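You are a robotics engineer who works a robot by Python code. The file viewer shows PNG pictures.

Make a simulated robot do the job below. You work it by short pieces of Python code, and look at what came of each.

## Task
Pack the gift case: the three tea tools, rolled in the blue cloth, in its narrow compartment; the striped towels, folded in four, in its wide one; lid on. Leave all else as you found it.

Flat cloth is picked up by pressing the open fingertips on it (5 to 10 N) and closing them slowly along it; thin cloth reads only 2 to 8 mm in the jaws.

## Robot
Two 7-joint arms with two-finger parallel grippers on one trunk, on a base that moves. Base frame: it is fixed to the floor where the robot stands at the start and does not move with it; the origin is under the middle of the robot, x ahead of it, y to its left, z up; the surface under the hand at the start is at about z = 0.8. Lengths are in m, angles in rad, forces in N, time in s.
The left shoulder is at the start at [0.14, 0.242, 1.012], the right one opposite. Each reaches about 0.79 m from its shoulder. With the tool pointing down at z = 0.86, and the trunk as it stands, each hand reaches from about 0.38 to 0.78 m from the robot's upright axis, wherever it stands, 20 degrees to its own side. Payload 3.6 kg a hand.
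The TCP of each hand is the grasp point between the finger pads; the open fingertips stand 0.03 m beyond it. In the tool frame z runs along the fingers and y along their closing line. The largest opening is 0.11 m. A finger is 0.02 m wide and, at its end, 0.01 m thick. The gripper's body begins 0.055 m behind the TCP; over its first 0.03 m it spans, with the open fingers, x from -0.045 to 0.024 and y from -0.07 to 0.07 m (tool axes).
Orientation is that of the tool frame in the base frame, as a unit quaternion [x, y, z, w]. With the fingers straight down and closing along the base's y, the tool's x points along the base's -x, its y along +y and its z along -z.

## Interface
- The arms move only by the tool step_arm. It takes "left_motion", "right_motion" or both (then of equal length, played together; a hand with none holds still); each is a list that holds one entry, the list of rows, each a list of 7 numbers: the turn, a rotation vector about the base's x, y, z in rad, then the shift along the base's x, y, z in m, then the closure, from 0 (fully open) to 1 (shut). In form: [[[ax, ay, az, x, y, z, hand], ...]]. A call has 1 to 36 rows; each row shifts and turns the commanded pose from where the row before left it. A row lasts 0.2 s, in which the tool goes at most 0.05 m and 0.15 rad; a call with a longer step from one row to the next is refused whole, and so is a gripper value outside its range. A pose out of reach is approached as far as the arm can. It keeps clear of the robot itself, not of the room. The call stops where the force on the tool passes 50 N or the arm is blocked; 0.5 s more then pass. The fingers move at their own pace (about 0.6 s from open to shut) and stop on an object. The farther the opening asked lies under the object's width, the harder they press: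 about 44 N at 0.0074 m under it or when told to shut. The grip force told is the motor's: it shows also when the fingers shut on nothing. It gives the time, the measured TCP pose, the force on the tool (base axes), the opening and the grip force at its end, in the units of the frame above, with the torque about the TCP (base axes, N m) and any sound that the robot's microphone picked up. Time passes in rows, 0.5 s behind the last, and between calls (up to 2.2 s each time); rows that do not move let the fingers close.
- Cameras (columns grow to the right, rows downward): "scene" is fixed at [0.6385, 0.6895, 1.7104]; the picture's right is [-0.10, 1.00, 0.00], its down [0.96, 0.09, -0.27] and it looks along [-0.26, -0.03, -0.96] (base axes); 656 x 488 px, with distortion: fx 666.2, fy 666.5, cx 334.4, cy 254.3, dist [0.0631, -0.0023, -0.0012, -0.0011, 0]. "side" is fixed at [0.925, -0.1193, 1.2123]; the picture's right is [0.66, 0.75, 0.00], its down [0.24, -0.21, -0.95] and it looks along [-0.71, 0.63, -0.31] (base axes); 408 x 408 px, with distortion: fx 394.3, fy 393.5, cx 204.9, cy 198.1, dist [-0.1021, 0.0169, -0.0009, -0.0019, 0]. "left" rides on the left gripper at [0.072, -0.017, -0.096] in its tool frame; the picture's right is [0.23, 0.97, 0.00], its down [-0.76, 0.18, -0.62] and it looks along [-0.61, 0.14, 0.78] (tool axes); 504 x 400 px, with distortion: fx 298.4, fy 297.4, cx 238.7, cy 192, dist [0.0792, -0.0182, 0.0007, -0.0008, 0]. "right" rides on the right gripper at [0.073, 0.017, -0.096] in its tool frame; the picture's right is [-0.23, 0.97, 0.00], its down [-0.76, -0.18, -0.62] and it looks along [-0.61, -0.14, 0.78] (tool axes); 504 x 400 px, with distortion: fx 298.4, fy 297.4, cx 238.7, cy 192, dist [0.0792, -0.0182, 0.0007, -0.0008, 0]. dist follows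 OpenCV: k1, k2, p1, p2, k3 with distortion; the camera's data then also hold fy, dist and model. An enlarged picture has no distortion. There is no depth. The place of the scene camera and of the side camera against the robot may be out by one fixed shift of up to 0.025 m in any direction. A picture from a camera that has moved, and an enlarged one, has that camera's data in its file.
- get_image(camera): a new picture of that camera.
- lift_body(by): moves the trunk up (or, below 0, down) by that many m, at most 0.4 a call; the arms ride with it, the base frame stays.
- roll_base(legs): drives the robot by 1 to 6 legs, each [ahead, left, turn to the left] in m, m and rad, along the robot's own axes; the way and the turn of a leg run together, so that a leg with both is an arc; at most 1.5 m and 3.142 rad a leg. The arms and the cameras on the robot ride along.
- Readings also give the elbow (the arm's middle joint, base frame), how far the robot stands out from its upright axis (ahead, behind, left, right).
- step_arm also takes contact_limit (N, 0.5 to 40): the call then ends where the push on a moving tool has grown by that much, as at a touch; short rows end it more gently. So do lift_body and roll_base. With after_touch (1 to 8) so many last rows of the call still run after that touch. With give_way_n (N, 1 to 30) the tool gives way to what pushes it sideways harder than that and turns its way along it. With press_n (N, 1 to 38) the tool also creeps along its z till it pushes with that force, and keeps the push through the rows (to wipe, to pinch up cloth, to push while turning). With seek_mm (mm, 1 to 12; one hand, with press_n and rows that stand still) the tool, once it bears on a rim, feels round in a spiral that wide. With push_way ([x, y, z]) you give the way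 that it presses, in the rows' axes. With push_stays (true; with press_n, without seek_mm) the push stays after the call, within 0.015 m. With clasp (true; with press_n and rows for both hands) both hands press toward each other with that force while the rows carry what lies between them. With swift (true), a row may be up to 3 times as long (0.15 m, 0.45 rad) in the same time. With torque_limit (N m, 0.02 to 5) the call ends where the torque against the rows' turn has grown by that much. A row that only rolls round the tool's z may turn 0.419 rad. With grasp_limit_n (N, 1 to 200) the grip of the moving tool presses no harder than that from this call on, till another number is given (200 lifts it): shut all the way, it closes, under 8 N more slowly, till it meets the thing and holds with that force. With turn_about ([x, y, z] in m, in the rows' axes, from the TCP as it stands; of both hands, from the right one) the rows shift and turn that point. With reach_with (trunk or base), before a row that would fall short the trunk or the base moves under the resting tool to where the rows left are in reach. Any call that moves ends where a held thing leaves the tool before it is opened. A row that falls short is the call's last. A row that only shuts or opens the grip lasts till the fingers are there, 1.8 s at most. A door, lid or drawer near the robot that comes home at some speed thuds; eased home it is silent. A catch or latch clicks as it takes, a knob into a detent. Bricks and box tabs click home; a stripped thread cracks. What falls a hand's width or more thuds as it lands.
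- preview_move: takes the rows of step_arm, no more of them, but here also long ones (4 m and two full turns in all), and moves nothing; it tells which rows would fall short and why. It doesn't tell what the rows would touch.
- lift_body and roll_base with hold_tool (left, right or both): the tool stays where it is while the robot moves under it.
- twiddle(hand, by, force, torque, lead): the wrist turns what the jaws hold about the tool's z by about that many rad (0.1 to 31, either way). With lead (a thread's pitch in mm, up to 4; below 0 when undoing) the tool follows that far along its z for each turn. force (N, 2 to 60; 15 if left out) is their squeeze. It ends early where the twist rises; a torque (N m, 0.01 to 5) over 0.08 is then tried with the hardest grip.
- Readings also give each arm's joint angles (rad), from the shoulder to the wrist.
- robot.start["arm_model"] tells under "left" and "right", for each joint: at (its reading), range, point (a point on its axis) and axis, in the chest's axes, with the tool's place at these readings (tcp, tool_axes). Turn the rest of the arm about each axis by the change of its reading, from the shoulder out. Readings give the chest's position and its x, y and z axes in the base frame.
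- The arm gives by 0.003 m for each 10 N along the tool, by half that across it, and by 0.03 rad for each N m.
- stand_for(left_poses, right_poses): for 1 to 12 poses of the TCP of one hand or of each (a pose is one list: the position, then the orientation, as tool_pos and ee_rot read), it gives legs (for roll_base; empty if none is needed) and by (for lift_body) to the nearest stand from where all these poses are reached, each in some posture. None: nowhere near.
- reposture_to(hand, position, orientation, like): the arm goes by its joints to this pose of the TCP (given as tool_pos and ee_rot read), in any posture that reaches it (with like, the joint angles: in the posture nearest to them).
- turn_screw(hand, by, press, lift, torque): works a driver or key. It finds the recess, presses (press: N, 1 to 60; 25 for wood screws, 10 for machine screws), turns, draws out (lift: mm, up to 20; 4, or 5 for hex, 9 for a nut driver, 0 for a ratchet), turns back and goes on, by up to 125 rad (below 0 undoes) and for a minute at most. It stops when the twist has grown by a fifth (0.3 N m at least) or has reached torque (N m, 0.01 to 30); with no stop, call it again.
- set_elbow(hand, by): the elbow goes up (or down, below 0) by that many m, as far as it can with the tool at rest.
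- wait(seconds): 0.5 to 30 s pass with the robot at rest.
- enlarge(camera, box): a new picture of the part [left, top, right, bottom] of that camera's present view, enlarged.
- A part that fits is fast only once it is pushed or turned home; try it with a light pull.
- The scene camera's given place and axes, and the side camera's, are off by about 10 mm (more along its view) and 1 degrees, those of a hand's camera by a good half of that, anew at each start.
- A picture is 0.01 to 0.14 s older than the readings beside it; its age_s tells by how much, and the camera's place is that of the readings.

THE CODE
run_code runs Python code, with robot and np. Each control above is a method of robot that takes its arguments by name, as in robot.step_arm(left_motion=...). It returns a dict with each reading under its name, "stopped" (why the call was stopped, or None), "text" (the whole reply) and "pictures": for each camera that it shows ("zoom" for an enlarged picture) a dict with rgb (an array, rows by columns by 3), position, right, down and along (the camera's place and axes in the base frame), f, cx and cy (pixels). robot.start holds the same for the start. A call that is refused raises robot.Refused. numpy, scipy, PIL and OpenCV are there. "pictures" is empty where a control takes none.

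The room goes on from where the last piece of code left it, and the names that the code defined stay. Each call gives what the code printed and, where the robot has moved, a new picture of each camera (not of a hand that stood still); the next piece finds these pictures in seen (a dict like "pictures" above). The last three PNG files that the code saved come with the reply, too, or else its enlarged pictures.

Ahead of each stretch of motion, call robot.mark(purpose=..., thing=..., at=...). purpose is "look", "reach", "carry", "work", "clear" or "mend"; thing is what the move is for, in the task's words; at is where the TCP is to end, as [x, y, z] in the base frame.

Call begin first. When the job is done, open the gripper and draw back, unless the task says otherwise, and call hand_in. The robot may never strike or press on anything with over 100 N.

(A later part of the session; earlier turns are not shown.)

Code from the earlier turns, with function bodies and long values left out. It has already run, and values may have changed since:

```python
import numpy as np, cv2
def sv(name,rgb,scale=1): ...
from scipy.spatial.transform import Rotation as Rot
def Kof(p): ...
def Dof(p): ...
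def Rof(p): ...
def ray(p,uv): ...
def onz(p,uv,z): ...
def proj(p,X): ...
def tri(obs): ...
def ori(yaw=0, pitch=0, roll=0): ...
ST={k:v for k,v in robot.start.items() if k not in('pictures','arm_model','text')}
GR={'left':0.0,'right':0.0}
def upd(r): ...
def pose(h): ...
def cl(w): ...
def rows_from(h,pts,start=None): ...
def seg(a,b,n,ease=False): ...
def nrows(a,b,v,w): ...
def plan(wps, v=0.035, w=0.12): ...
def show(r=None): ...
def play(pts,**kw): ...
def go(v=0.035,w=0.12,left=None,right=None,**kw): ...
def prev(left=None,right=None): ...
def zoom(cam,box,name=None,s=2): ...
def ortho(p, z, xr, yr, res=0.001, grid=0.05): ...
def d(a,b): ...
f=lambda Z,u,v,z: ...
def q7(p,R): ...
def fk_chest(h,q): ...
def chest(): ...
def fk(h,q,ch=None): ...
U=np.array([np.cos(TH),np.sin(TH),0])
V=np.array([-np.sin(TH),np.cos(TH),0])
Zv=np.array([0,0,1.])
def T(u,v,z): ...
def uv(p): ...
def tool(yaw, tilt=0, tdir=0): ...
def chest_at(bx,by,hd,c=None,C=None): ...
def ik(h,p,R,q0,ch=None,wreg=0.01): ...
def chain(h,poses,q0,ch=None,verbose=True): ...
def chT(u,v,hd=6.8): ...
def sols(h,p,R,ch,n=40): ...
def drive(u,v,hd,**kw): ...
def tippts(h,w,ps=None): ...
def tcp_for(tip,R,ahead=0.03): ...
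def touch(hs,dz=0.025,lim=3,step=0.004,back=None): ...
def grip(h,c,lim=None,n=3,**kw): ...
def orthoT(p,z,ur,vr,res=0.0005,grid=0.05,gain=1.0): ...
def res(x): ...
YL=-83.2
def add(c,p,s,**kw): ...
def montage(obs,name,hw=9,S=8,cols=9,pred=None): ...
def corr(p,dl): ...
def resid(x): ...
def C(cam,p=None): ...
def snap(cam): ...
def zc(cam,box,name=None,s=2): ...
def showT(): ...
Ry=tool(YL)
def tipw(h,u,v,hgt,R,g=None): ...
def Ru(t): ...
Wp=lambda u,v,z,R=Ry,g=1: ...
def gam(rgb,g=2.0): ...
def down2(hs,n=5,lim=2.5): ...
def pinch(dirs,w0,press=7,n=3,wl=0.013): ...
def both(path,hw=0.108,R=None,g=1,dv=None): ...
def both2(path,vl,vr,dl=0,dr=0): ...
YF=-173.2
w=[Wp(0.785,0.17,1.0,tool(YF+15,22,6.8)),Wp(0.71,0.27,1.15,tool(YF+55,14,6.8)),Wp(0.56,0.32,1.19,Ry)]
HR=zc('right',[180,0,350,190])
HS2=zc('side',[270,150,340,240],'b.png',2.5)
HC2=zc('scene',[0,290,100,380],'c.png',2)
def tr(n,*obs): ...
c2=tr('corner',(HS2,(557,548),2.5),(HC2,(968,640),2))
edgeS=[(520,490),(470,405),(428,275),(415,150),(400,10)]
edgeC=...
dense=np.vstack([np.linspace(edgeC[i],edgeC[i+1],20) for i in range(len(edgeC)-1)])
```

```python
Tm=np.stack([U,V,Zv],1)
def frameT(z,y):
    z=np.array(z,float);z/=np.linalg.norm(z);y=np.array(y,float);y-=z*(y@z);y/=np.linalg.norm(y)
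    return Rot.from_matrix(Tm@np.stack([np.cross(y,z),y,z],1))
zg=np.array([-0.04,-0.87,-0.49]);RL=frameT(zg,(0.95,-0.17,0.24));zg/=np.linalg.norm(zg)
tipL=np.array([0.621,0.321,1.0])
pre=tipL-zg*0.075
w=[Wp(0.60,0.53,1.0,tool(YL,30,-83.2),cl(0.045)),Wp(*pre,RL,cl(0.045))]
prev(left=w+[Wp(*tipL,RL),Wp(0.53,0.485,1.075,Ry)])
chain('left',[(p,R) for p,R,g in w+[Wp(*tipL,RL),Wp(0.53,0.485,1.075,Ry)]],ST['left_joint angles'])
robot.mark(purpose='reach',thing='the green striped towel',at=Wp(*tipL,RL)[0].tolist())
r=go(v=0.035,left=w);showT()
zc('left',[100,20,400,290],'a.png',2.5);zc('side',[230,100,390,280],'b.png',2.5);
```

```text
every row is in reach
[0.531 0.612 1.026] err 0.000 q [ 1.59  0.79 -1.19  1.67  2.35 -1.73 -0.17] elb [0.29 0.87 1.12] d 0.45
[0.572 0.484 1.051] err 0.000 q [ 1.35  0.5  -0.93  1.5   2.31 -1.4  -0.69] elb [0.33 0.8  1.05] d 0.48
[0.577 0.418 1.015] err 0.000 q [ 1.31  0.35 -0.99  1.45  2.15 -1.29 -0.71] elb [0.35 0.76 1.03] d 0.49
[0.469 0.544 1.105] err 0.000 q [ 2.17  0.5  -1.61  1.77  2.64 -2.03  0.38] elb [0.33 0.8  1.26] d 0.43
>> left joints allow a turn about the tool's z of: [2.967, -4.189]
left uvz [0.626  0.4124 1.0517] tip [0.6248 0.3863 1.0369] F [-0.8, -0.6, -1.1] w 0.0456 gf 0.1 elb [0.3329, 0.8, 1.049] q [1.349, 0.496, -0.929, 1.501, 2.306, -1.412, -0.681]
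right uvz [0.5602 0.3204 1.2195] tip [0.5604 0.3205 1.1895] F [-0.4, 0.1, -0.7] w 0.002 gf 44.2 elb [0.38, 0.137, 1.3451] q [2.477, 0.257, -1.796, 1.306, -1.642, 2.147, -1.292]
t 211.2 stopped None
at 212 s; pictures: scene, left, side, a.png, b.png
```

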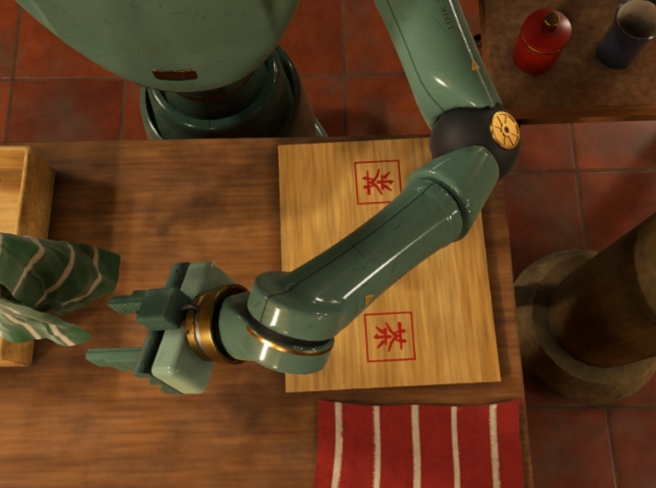

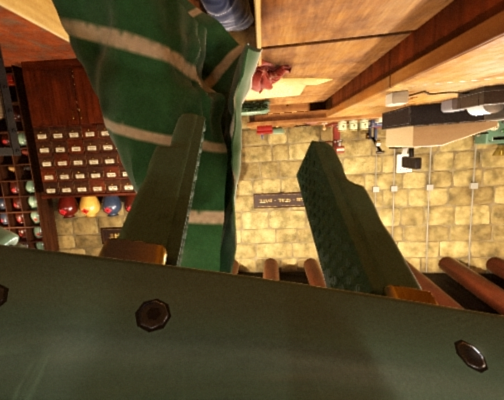

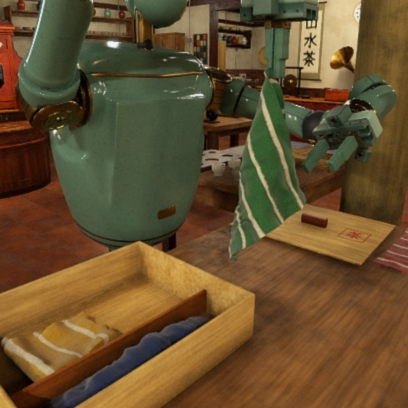

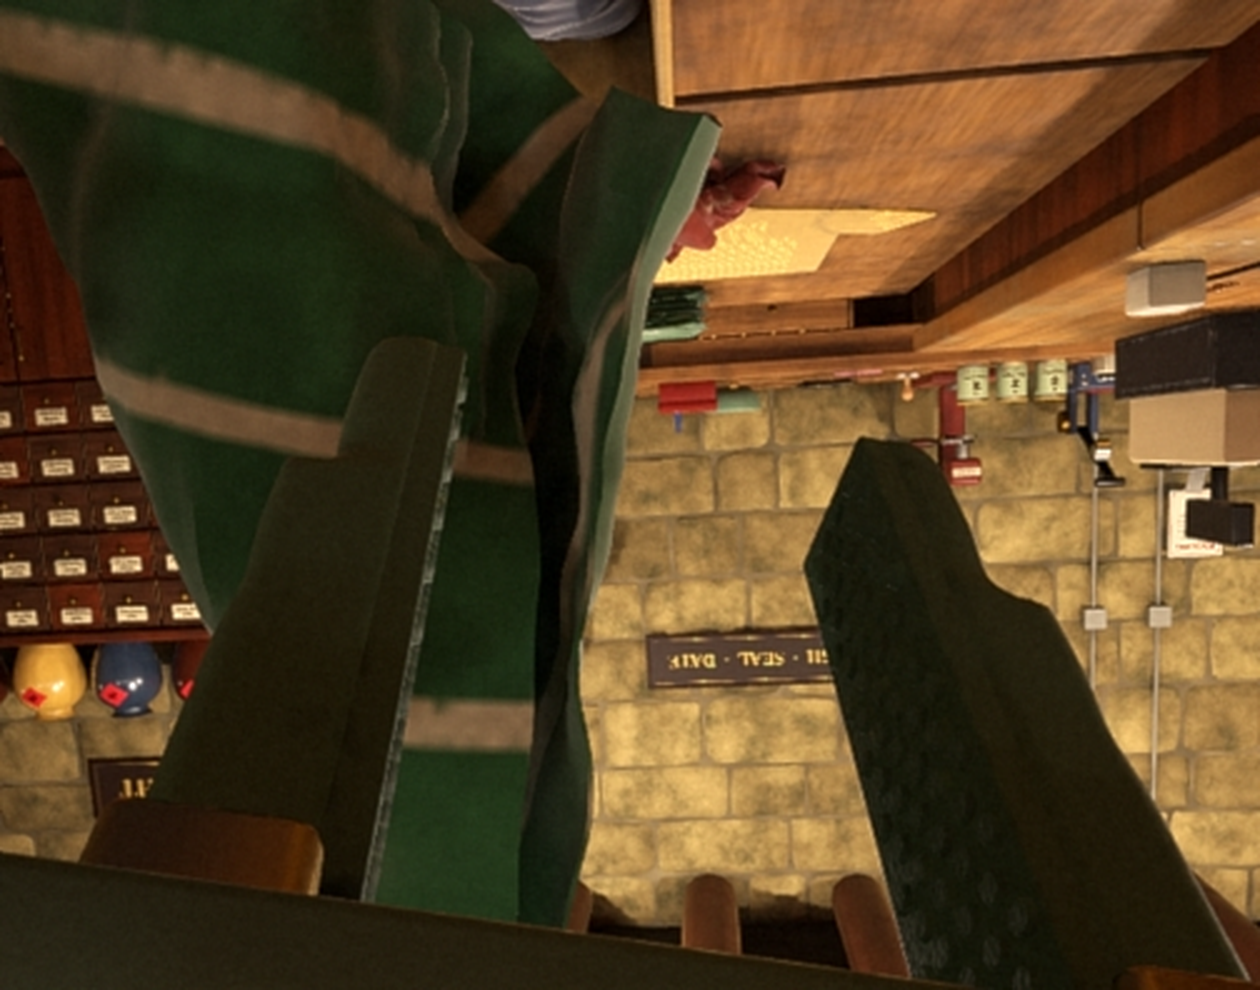

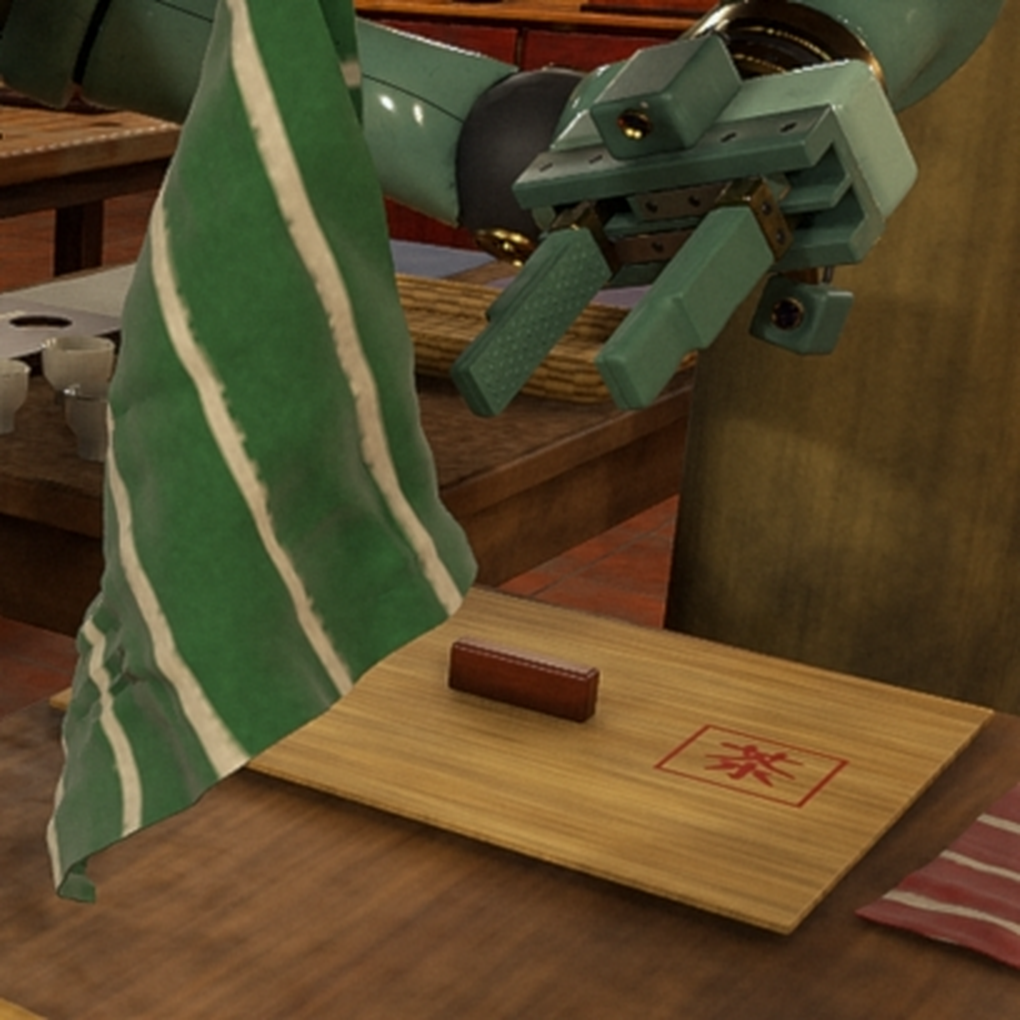

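```python
z=zc('left',[235,50,345,140]);sv('a.png',gam(z['rgb'][::-1,::-1],1.3),2.5)
def gtip(p):
    a=p['rgb'].astype(int);m=(a[...,1]>a[...,0]+8)&(a[...,1]>a[...,2]+5)
    m[:322]=0;m[347:]=0;m[:,100:]=0
    ys,xs=np.nonzero(m);i=np.argmax(xs);return xs[i],ys[i]
print(gtip(snap('scene')))
for i in range(3):
    r=upd(robot.wait(seconds=0.5));print(ST['time'],gtip(snap('scene')))
HS2=zc('side',[270,150,340,240],'b.png',2.5)
HC2=zc('scene',[20,280,150,380],'c.png',2)
```

```text
(np.int64(90), np.int64(336))
212.3 (np.int64(89), np.int64(339))
212.9 (np.int64(87), np.int64(341))
213.4 (np.int64(86), np.int64(342))
at 213 s; pictures: scene, side, a.png, b.png, c.png
```

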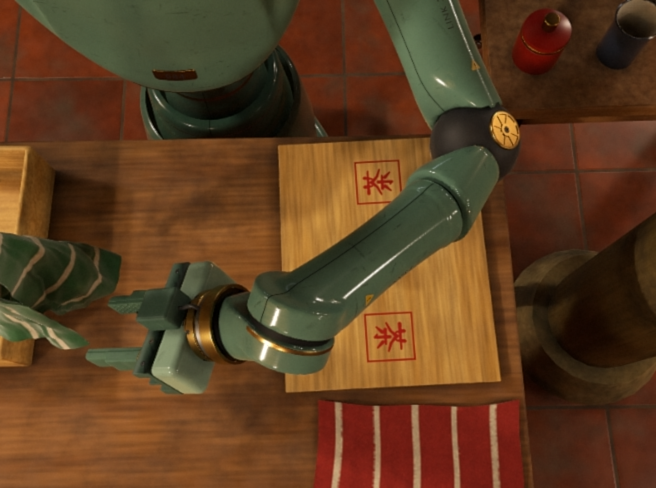

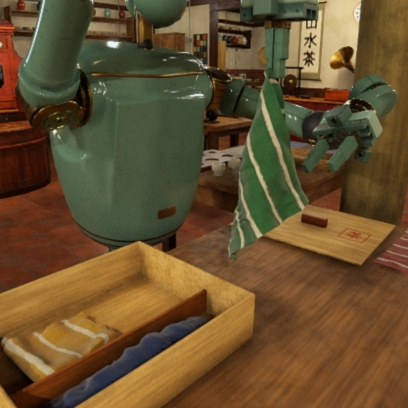

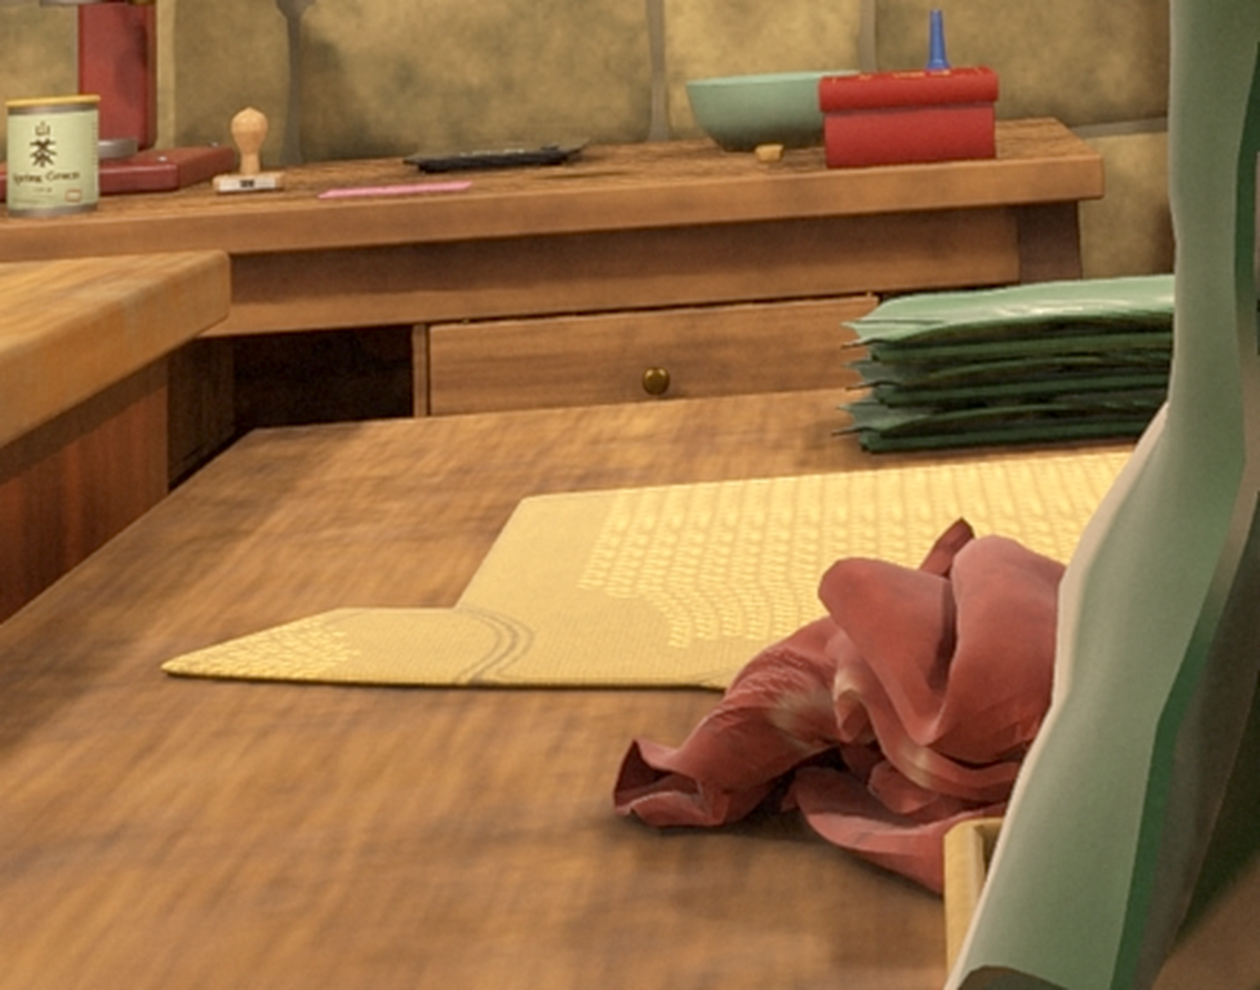

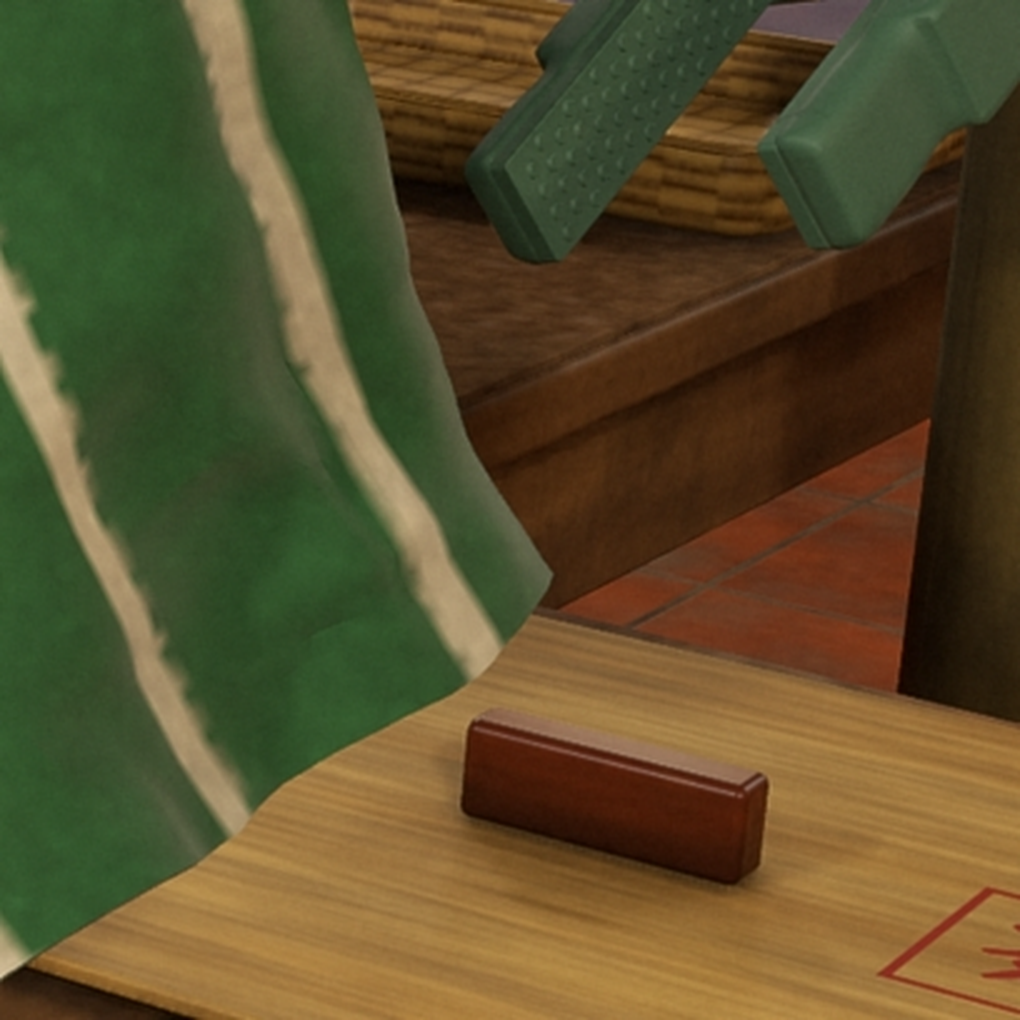

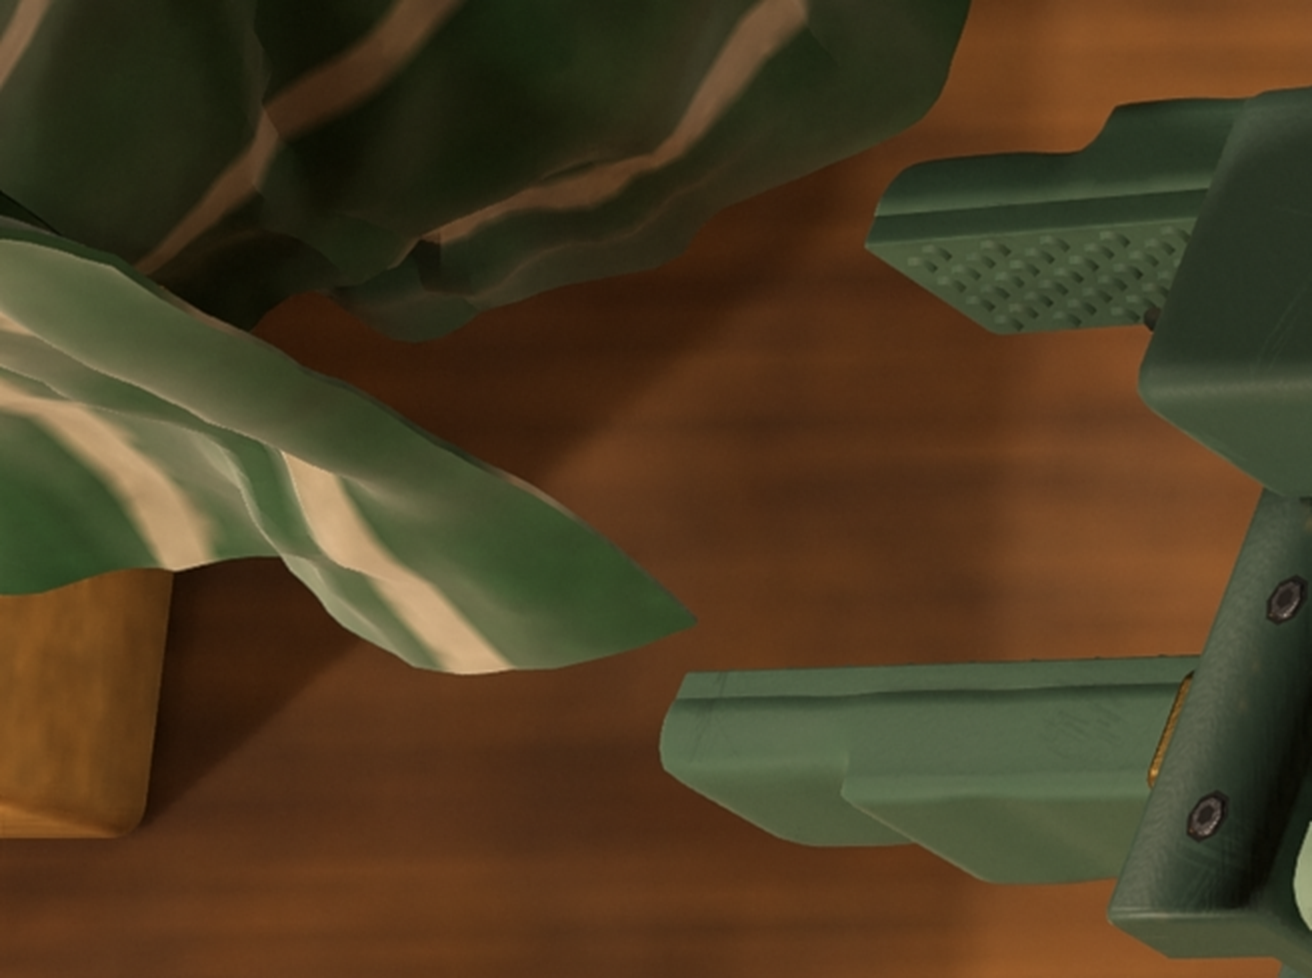

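```python
c3=tr('corner',(HS2,(552,576),2.5),(HC2,(697,622),2))
s5b=tr('s5',(HS2,(487,665),2.5),(HC2,(480,670),2))
fa=tr('near finger tip',(HS2,(505,212),2.5),(HC2,(935,288),2))
pl,Rl=pose('left');print('told',uv(pl+Rl.apply([0,-0.0228-0.002,0.03])))
off=uv(fa)-uv(pl+Rl.apply([0,-0.0248,0.03]));print(off)
cm=(uv(c3)*0.65+uv(c2)*0.35)
e1=np.array([-0.35,-0.35,0.87]);e2=np.array([-0.04,-0.90,-0.43])
tipL=cm+0.014*e1+0.025*e2-np.clip(off,-0.007,0.007)*[0.5,0.5,1];print(tipL)
robot.mark(purpose='reach',thing='the green striped towel',at=Wp(*tipL,RL)[0].tolist())
r=go(v=0.018,left=[Wp(*(tipL-zg*0.04),RL,cl(0.048)),Wp(*tipL,RL,cl(0.046))])
zc('side',[260,140,350,240],'a.png',2.5)
r=upd(robot.step_arm(left_motion=[[[0,0,0,0,0,0,cl(0.03)],[0,0,0,0,0,0,cl(0.015)],[0,0,0,0,0,0,1.0],[0,0,0,0,0,0,1.0]]]));GR['left']=1.0;showT()
zc('side',[260,140,350,240],'b.png',2.5);z=zc('left',[130,30,400,270]);sv('c.png',gam(z['rgb'],1.5),2)
```

```text
corner [0.6235 0.3522 0.9954] [0. 0.]
s5 [0.6276 0.3265 0.9889] [0.0002 0.0002]
near finger tip [0.5934 0.3887 1.0392] [0.002 0.002]
told [0.6007 0.391  1.0311]
[-0.0073 -0.0022  0.0081]
[0.6228 0.3238 0.9921]
>> left joints allow a turn about the tool's z of: [2.443, -4.189]
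left uvz [0.6232 0.3499 1.0071] tip [0.6221 0.3237 0.9924] F [-0.7, 0.0, -1.1] w 0.002 gf 44.1 elb [0.3451, 0.7578, 1.0222] q [1.279, 0.353, -0.97, 1.452, 2.133, -1.293, -0.726]
right uvz [0.5602 0.3203 1.2195] tip [0.5603 0.3204 1.1895] F [-0.3, 0.1, -0.2] w 0.002 gf 44.6 elb [0.38, 0.137, 1.3451] q [2.477, 0.257, -1.796, 1.306, -1.642, 2.147, -1.292]
t 216.8 stopped None
at 217 s; pictures: scene, left, side, a.png, b.png, c.png
```

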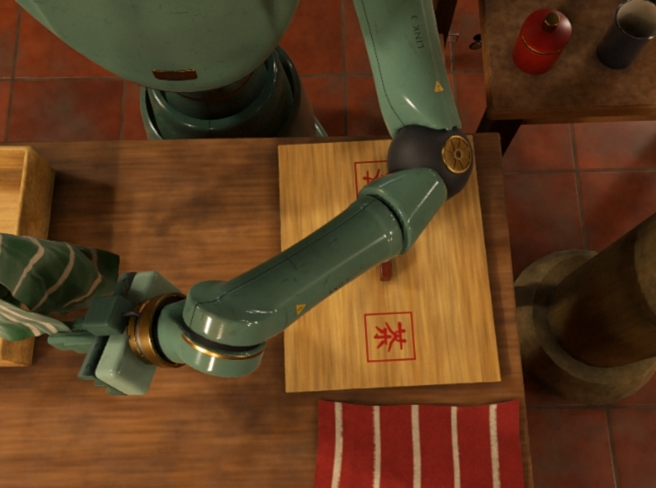

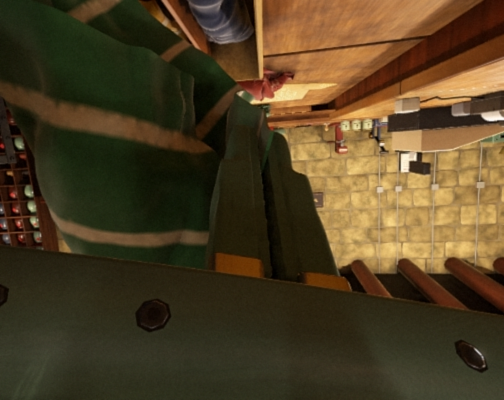

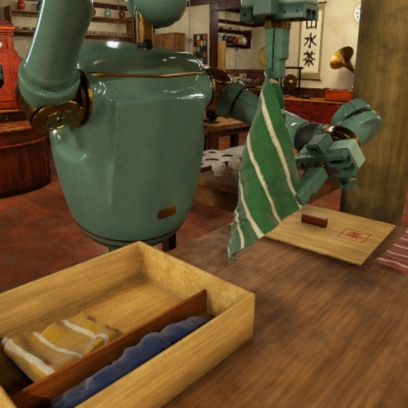

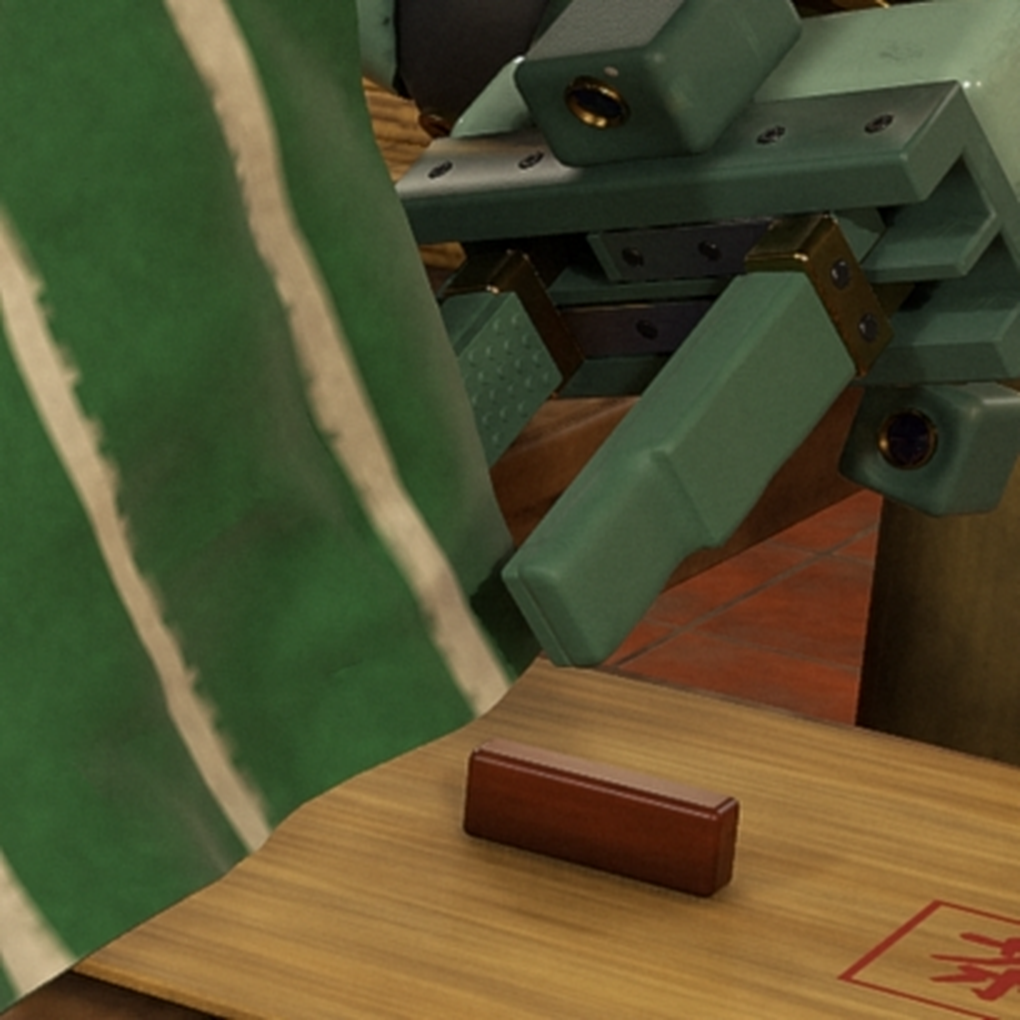

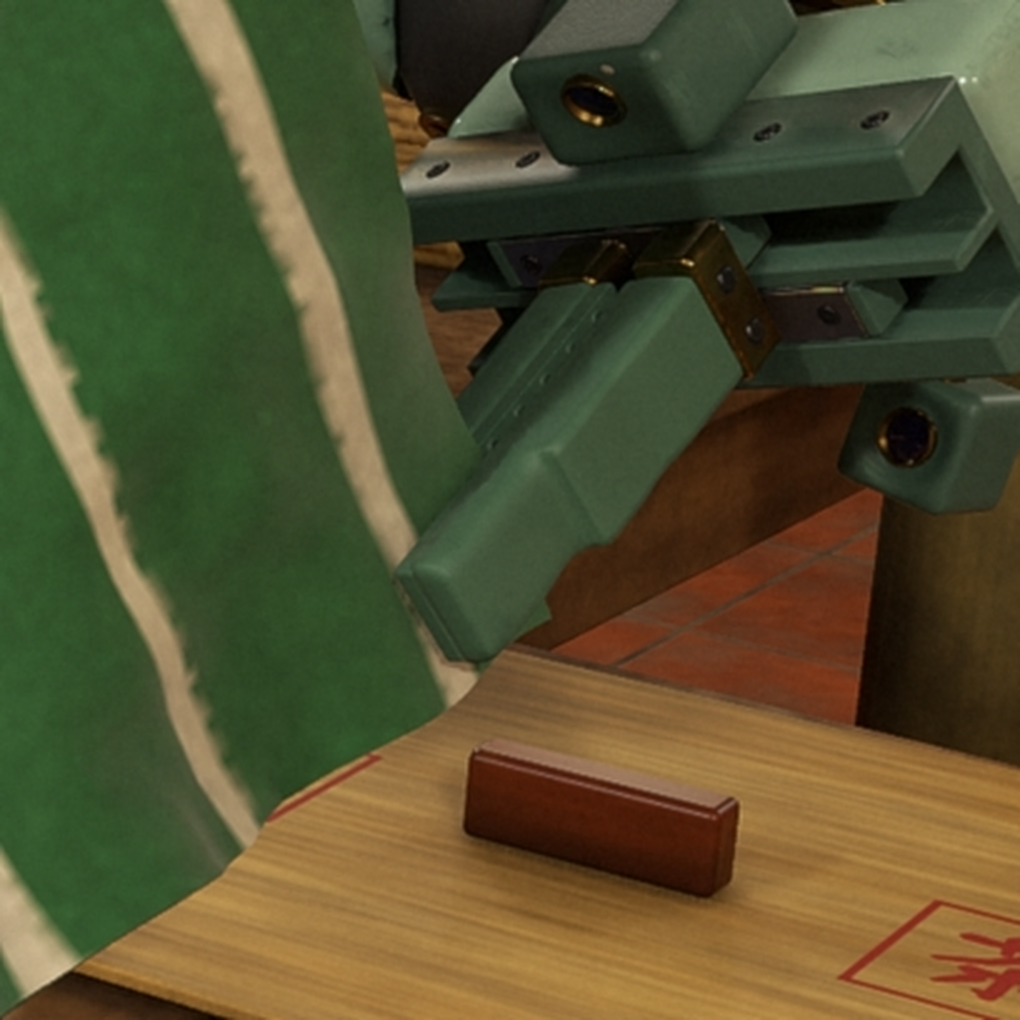

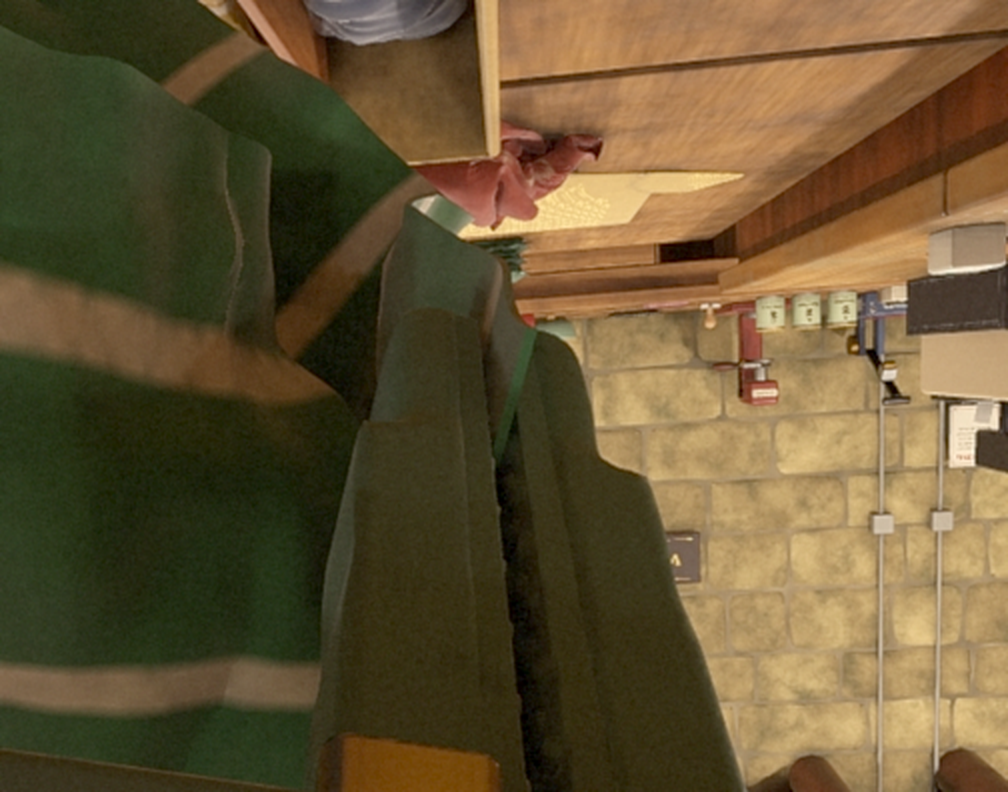

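```python
Rn=tool(6.8-5)
wl=[Wp(0.605,0.42,1.04,tool(YL,35,-83.2)),Wp(0.51,0.487,1.078,Ry)]
wr=[Wp(0.555,0.295,1.16,tool(-45)),Wp(0.51,0.272,1.084,Rn)]
prev(left=wl,right=wr)
robot.mark(purpose='work',thing='the green striped towel',at=T(0.51,0.38,1.11).tolist())
r=go(v=0.022,w=0.1,left=wl,right=wr);showT()
zc('side',[190,90,350,300],'a.png',2.5);
```

```text
every row is in reach
>> left joints allow a turn about the tool's z of: [3.84, -3.142] | right joints allow a turn about the tool's z of: [5.76, -0.524]
left uvz [0.5101 0.4868 1.1082] tip [0.5102 0.4867 1.0782] F [0.2, -2.9, -0.8] w 0.002 gf 43.9 elb [0.3239, 0.8031, 1.2588] q [2.168, 0.531, -1.571, 1.85, 2.655, -2.046, 0.454]
right uvz [0.5097 0.2733 1.1139] tip [0.5098 0.2731 1.0839] F [-0.9, 3.5, -0.1] w 0.002 gf 43.4 elb [0.3908, 0.0541, 1.298] q [2.347, 0.539, -1.777, 1.854, -1.66, 1.878, -2.405]
t 221.0 stopped None
at 221 s; pictures: scene, right, left, side, a.png
```

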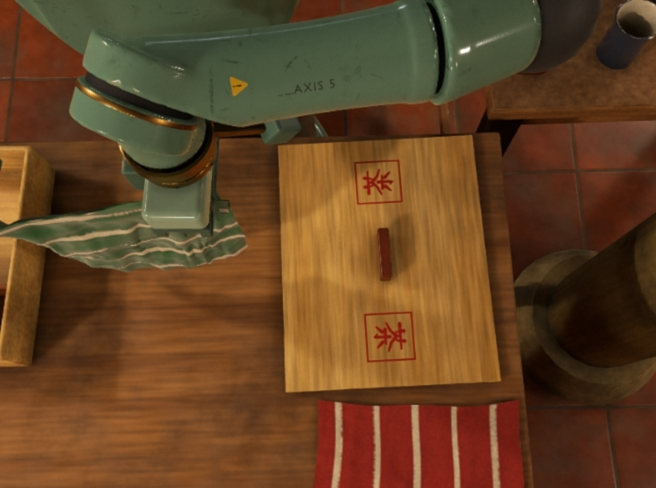

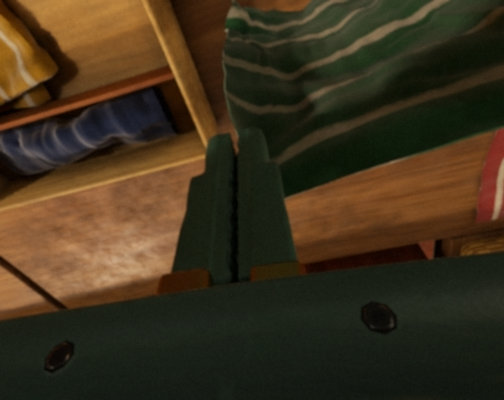

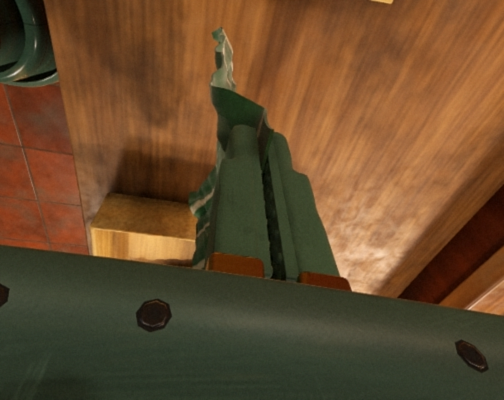

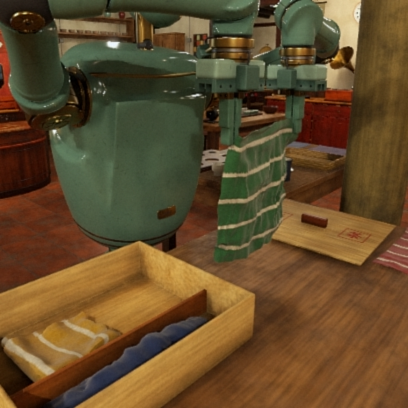

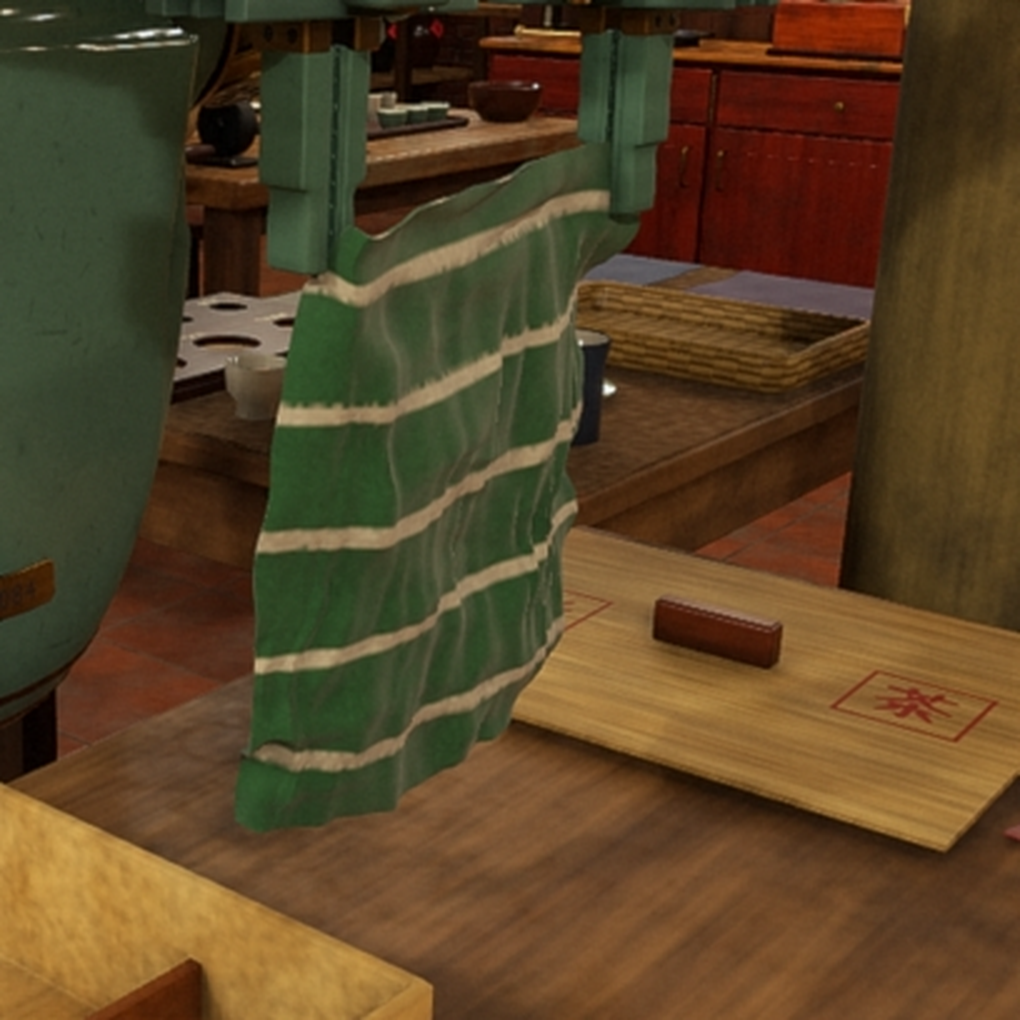

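```python
z1=zc('right',[200,0,420,170]);sv('a.png',gam(z1['rgb'],1.6),2.5)
z2=zc('scene',[0,180,260,290]);sv('b.png',gam(z2['rgb'],1.3),2)
z3=zc('left',[160,10,320,260]);sv('c.png',gam(z3['rgb'],1.4),2.5)
```

```text
at 222 s; pictures: a.png, b.png, c.png
```

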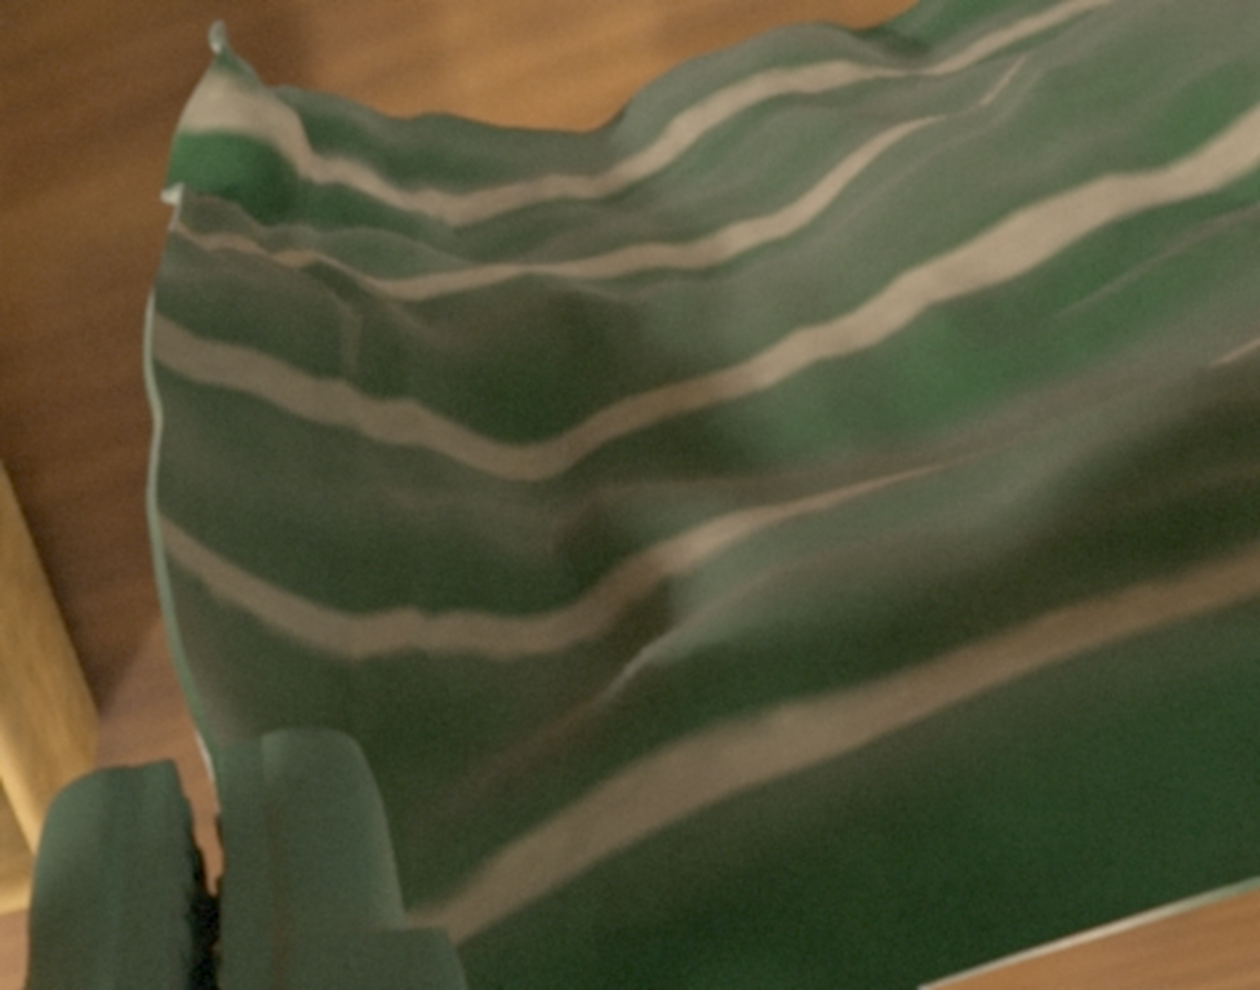

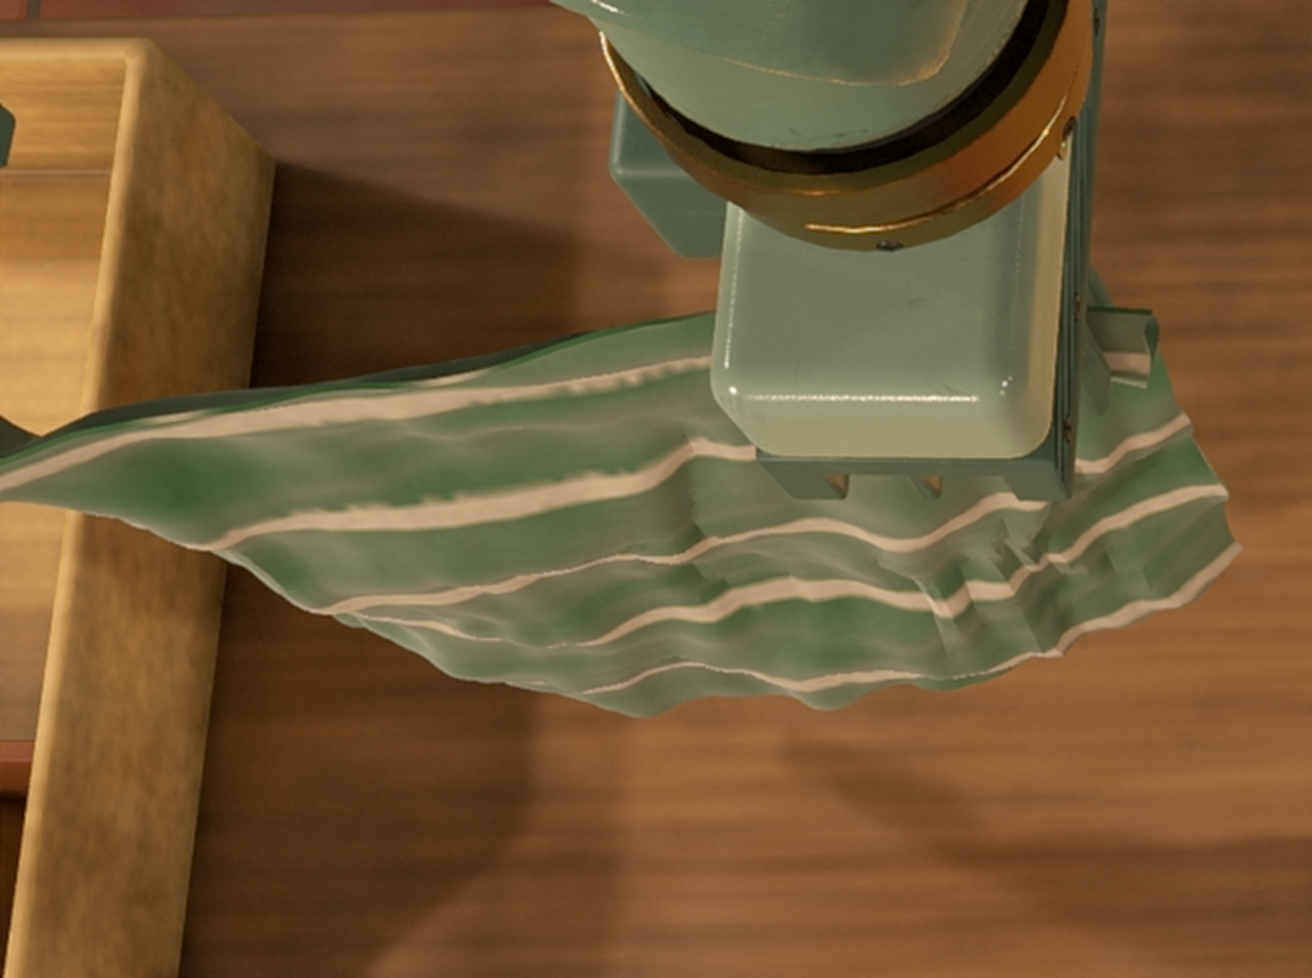

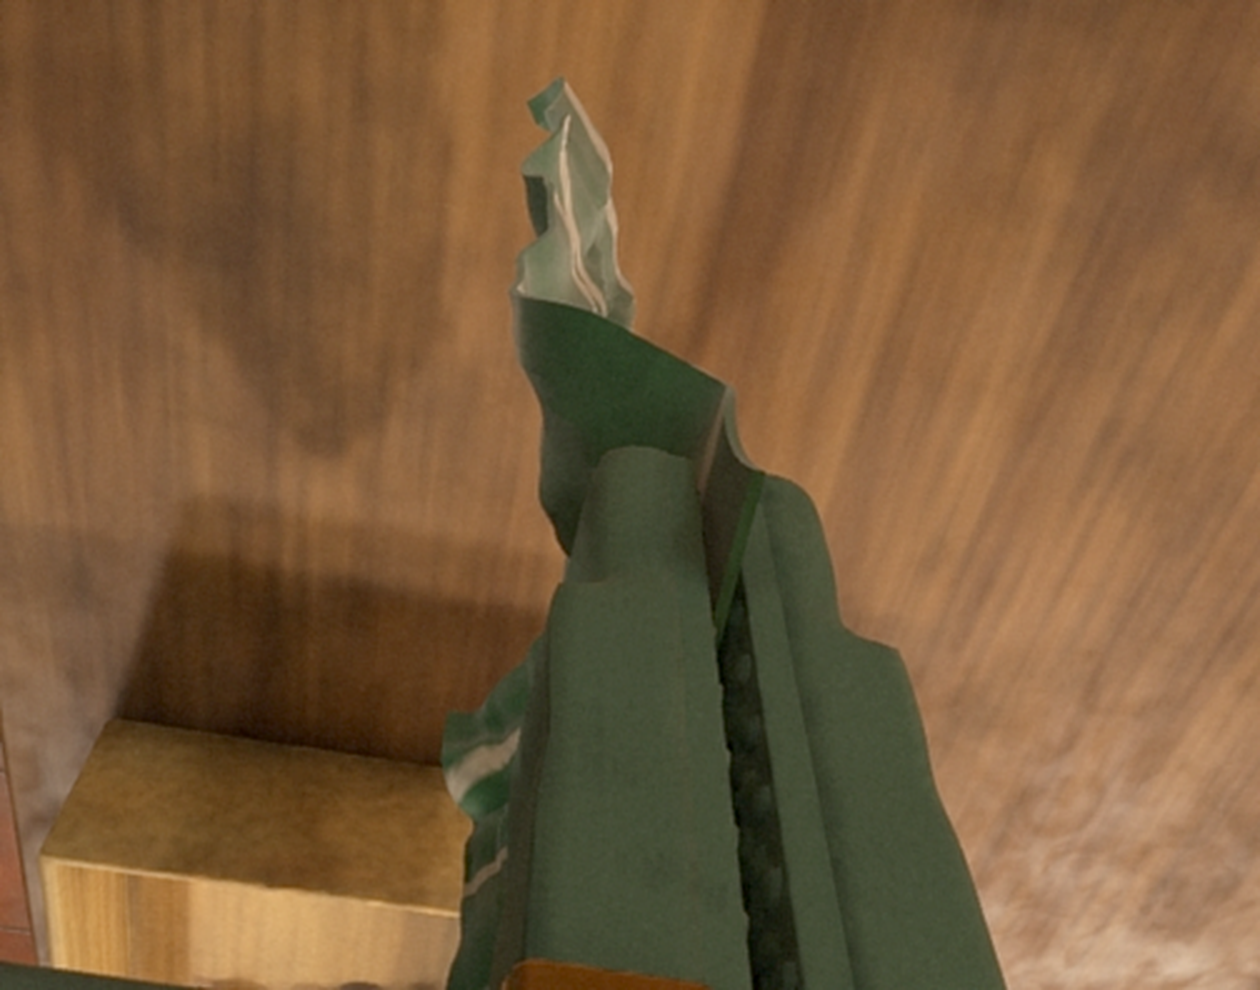

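```python
showT()
ps=snap('scene'); sv('a.png',ps['rgb'],1.5)
pd=snap('side'); sv('b.png',pd['rgb'],2)
```

```text
left uvz [0.5101 0.4868 1.1082] tip [0.5102 0.4867 1.0782] F [0.2, -2.9, -0.8] w 0.002 gf 43.9 elb [0.3239, 0.8031, 1.2588] q [2.168, 0.531, -1.571, 1.85, 2.655, -2.046, 0.454]
right uvz [0.5097 0.2733 1.1139] tip [0.5098 0.2731 1.0839] F [-0.9, 3.5, -0.1] w 0.002 gf 43.4 elb [0.3908, 0.0541, 1.298] q [2.347, 0.539, -1.777, 1.854, -1.66, 1.878, -2.405]
t 221.0 stopped None
at 222 s; pictures: a.png, b.png
```

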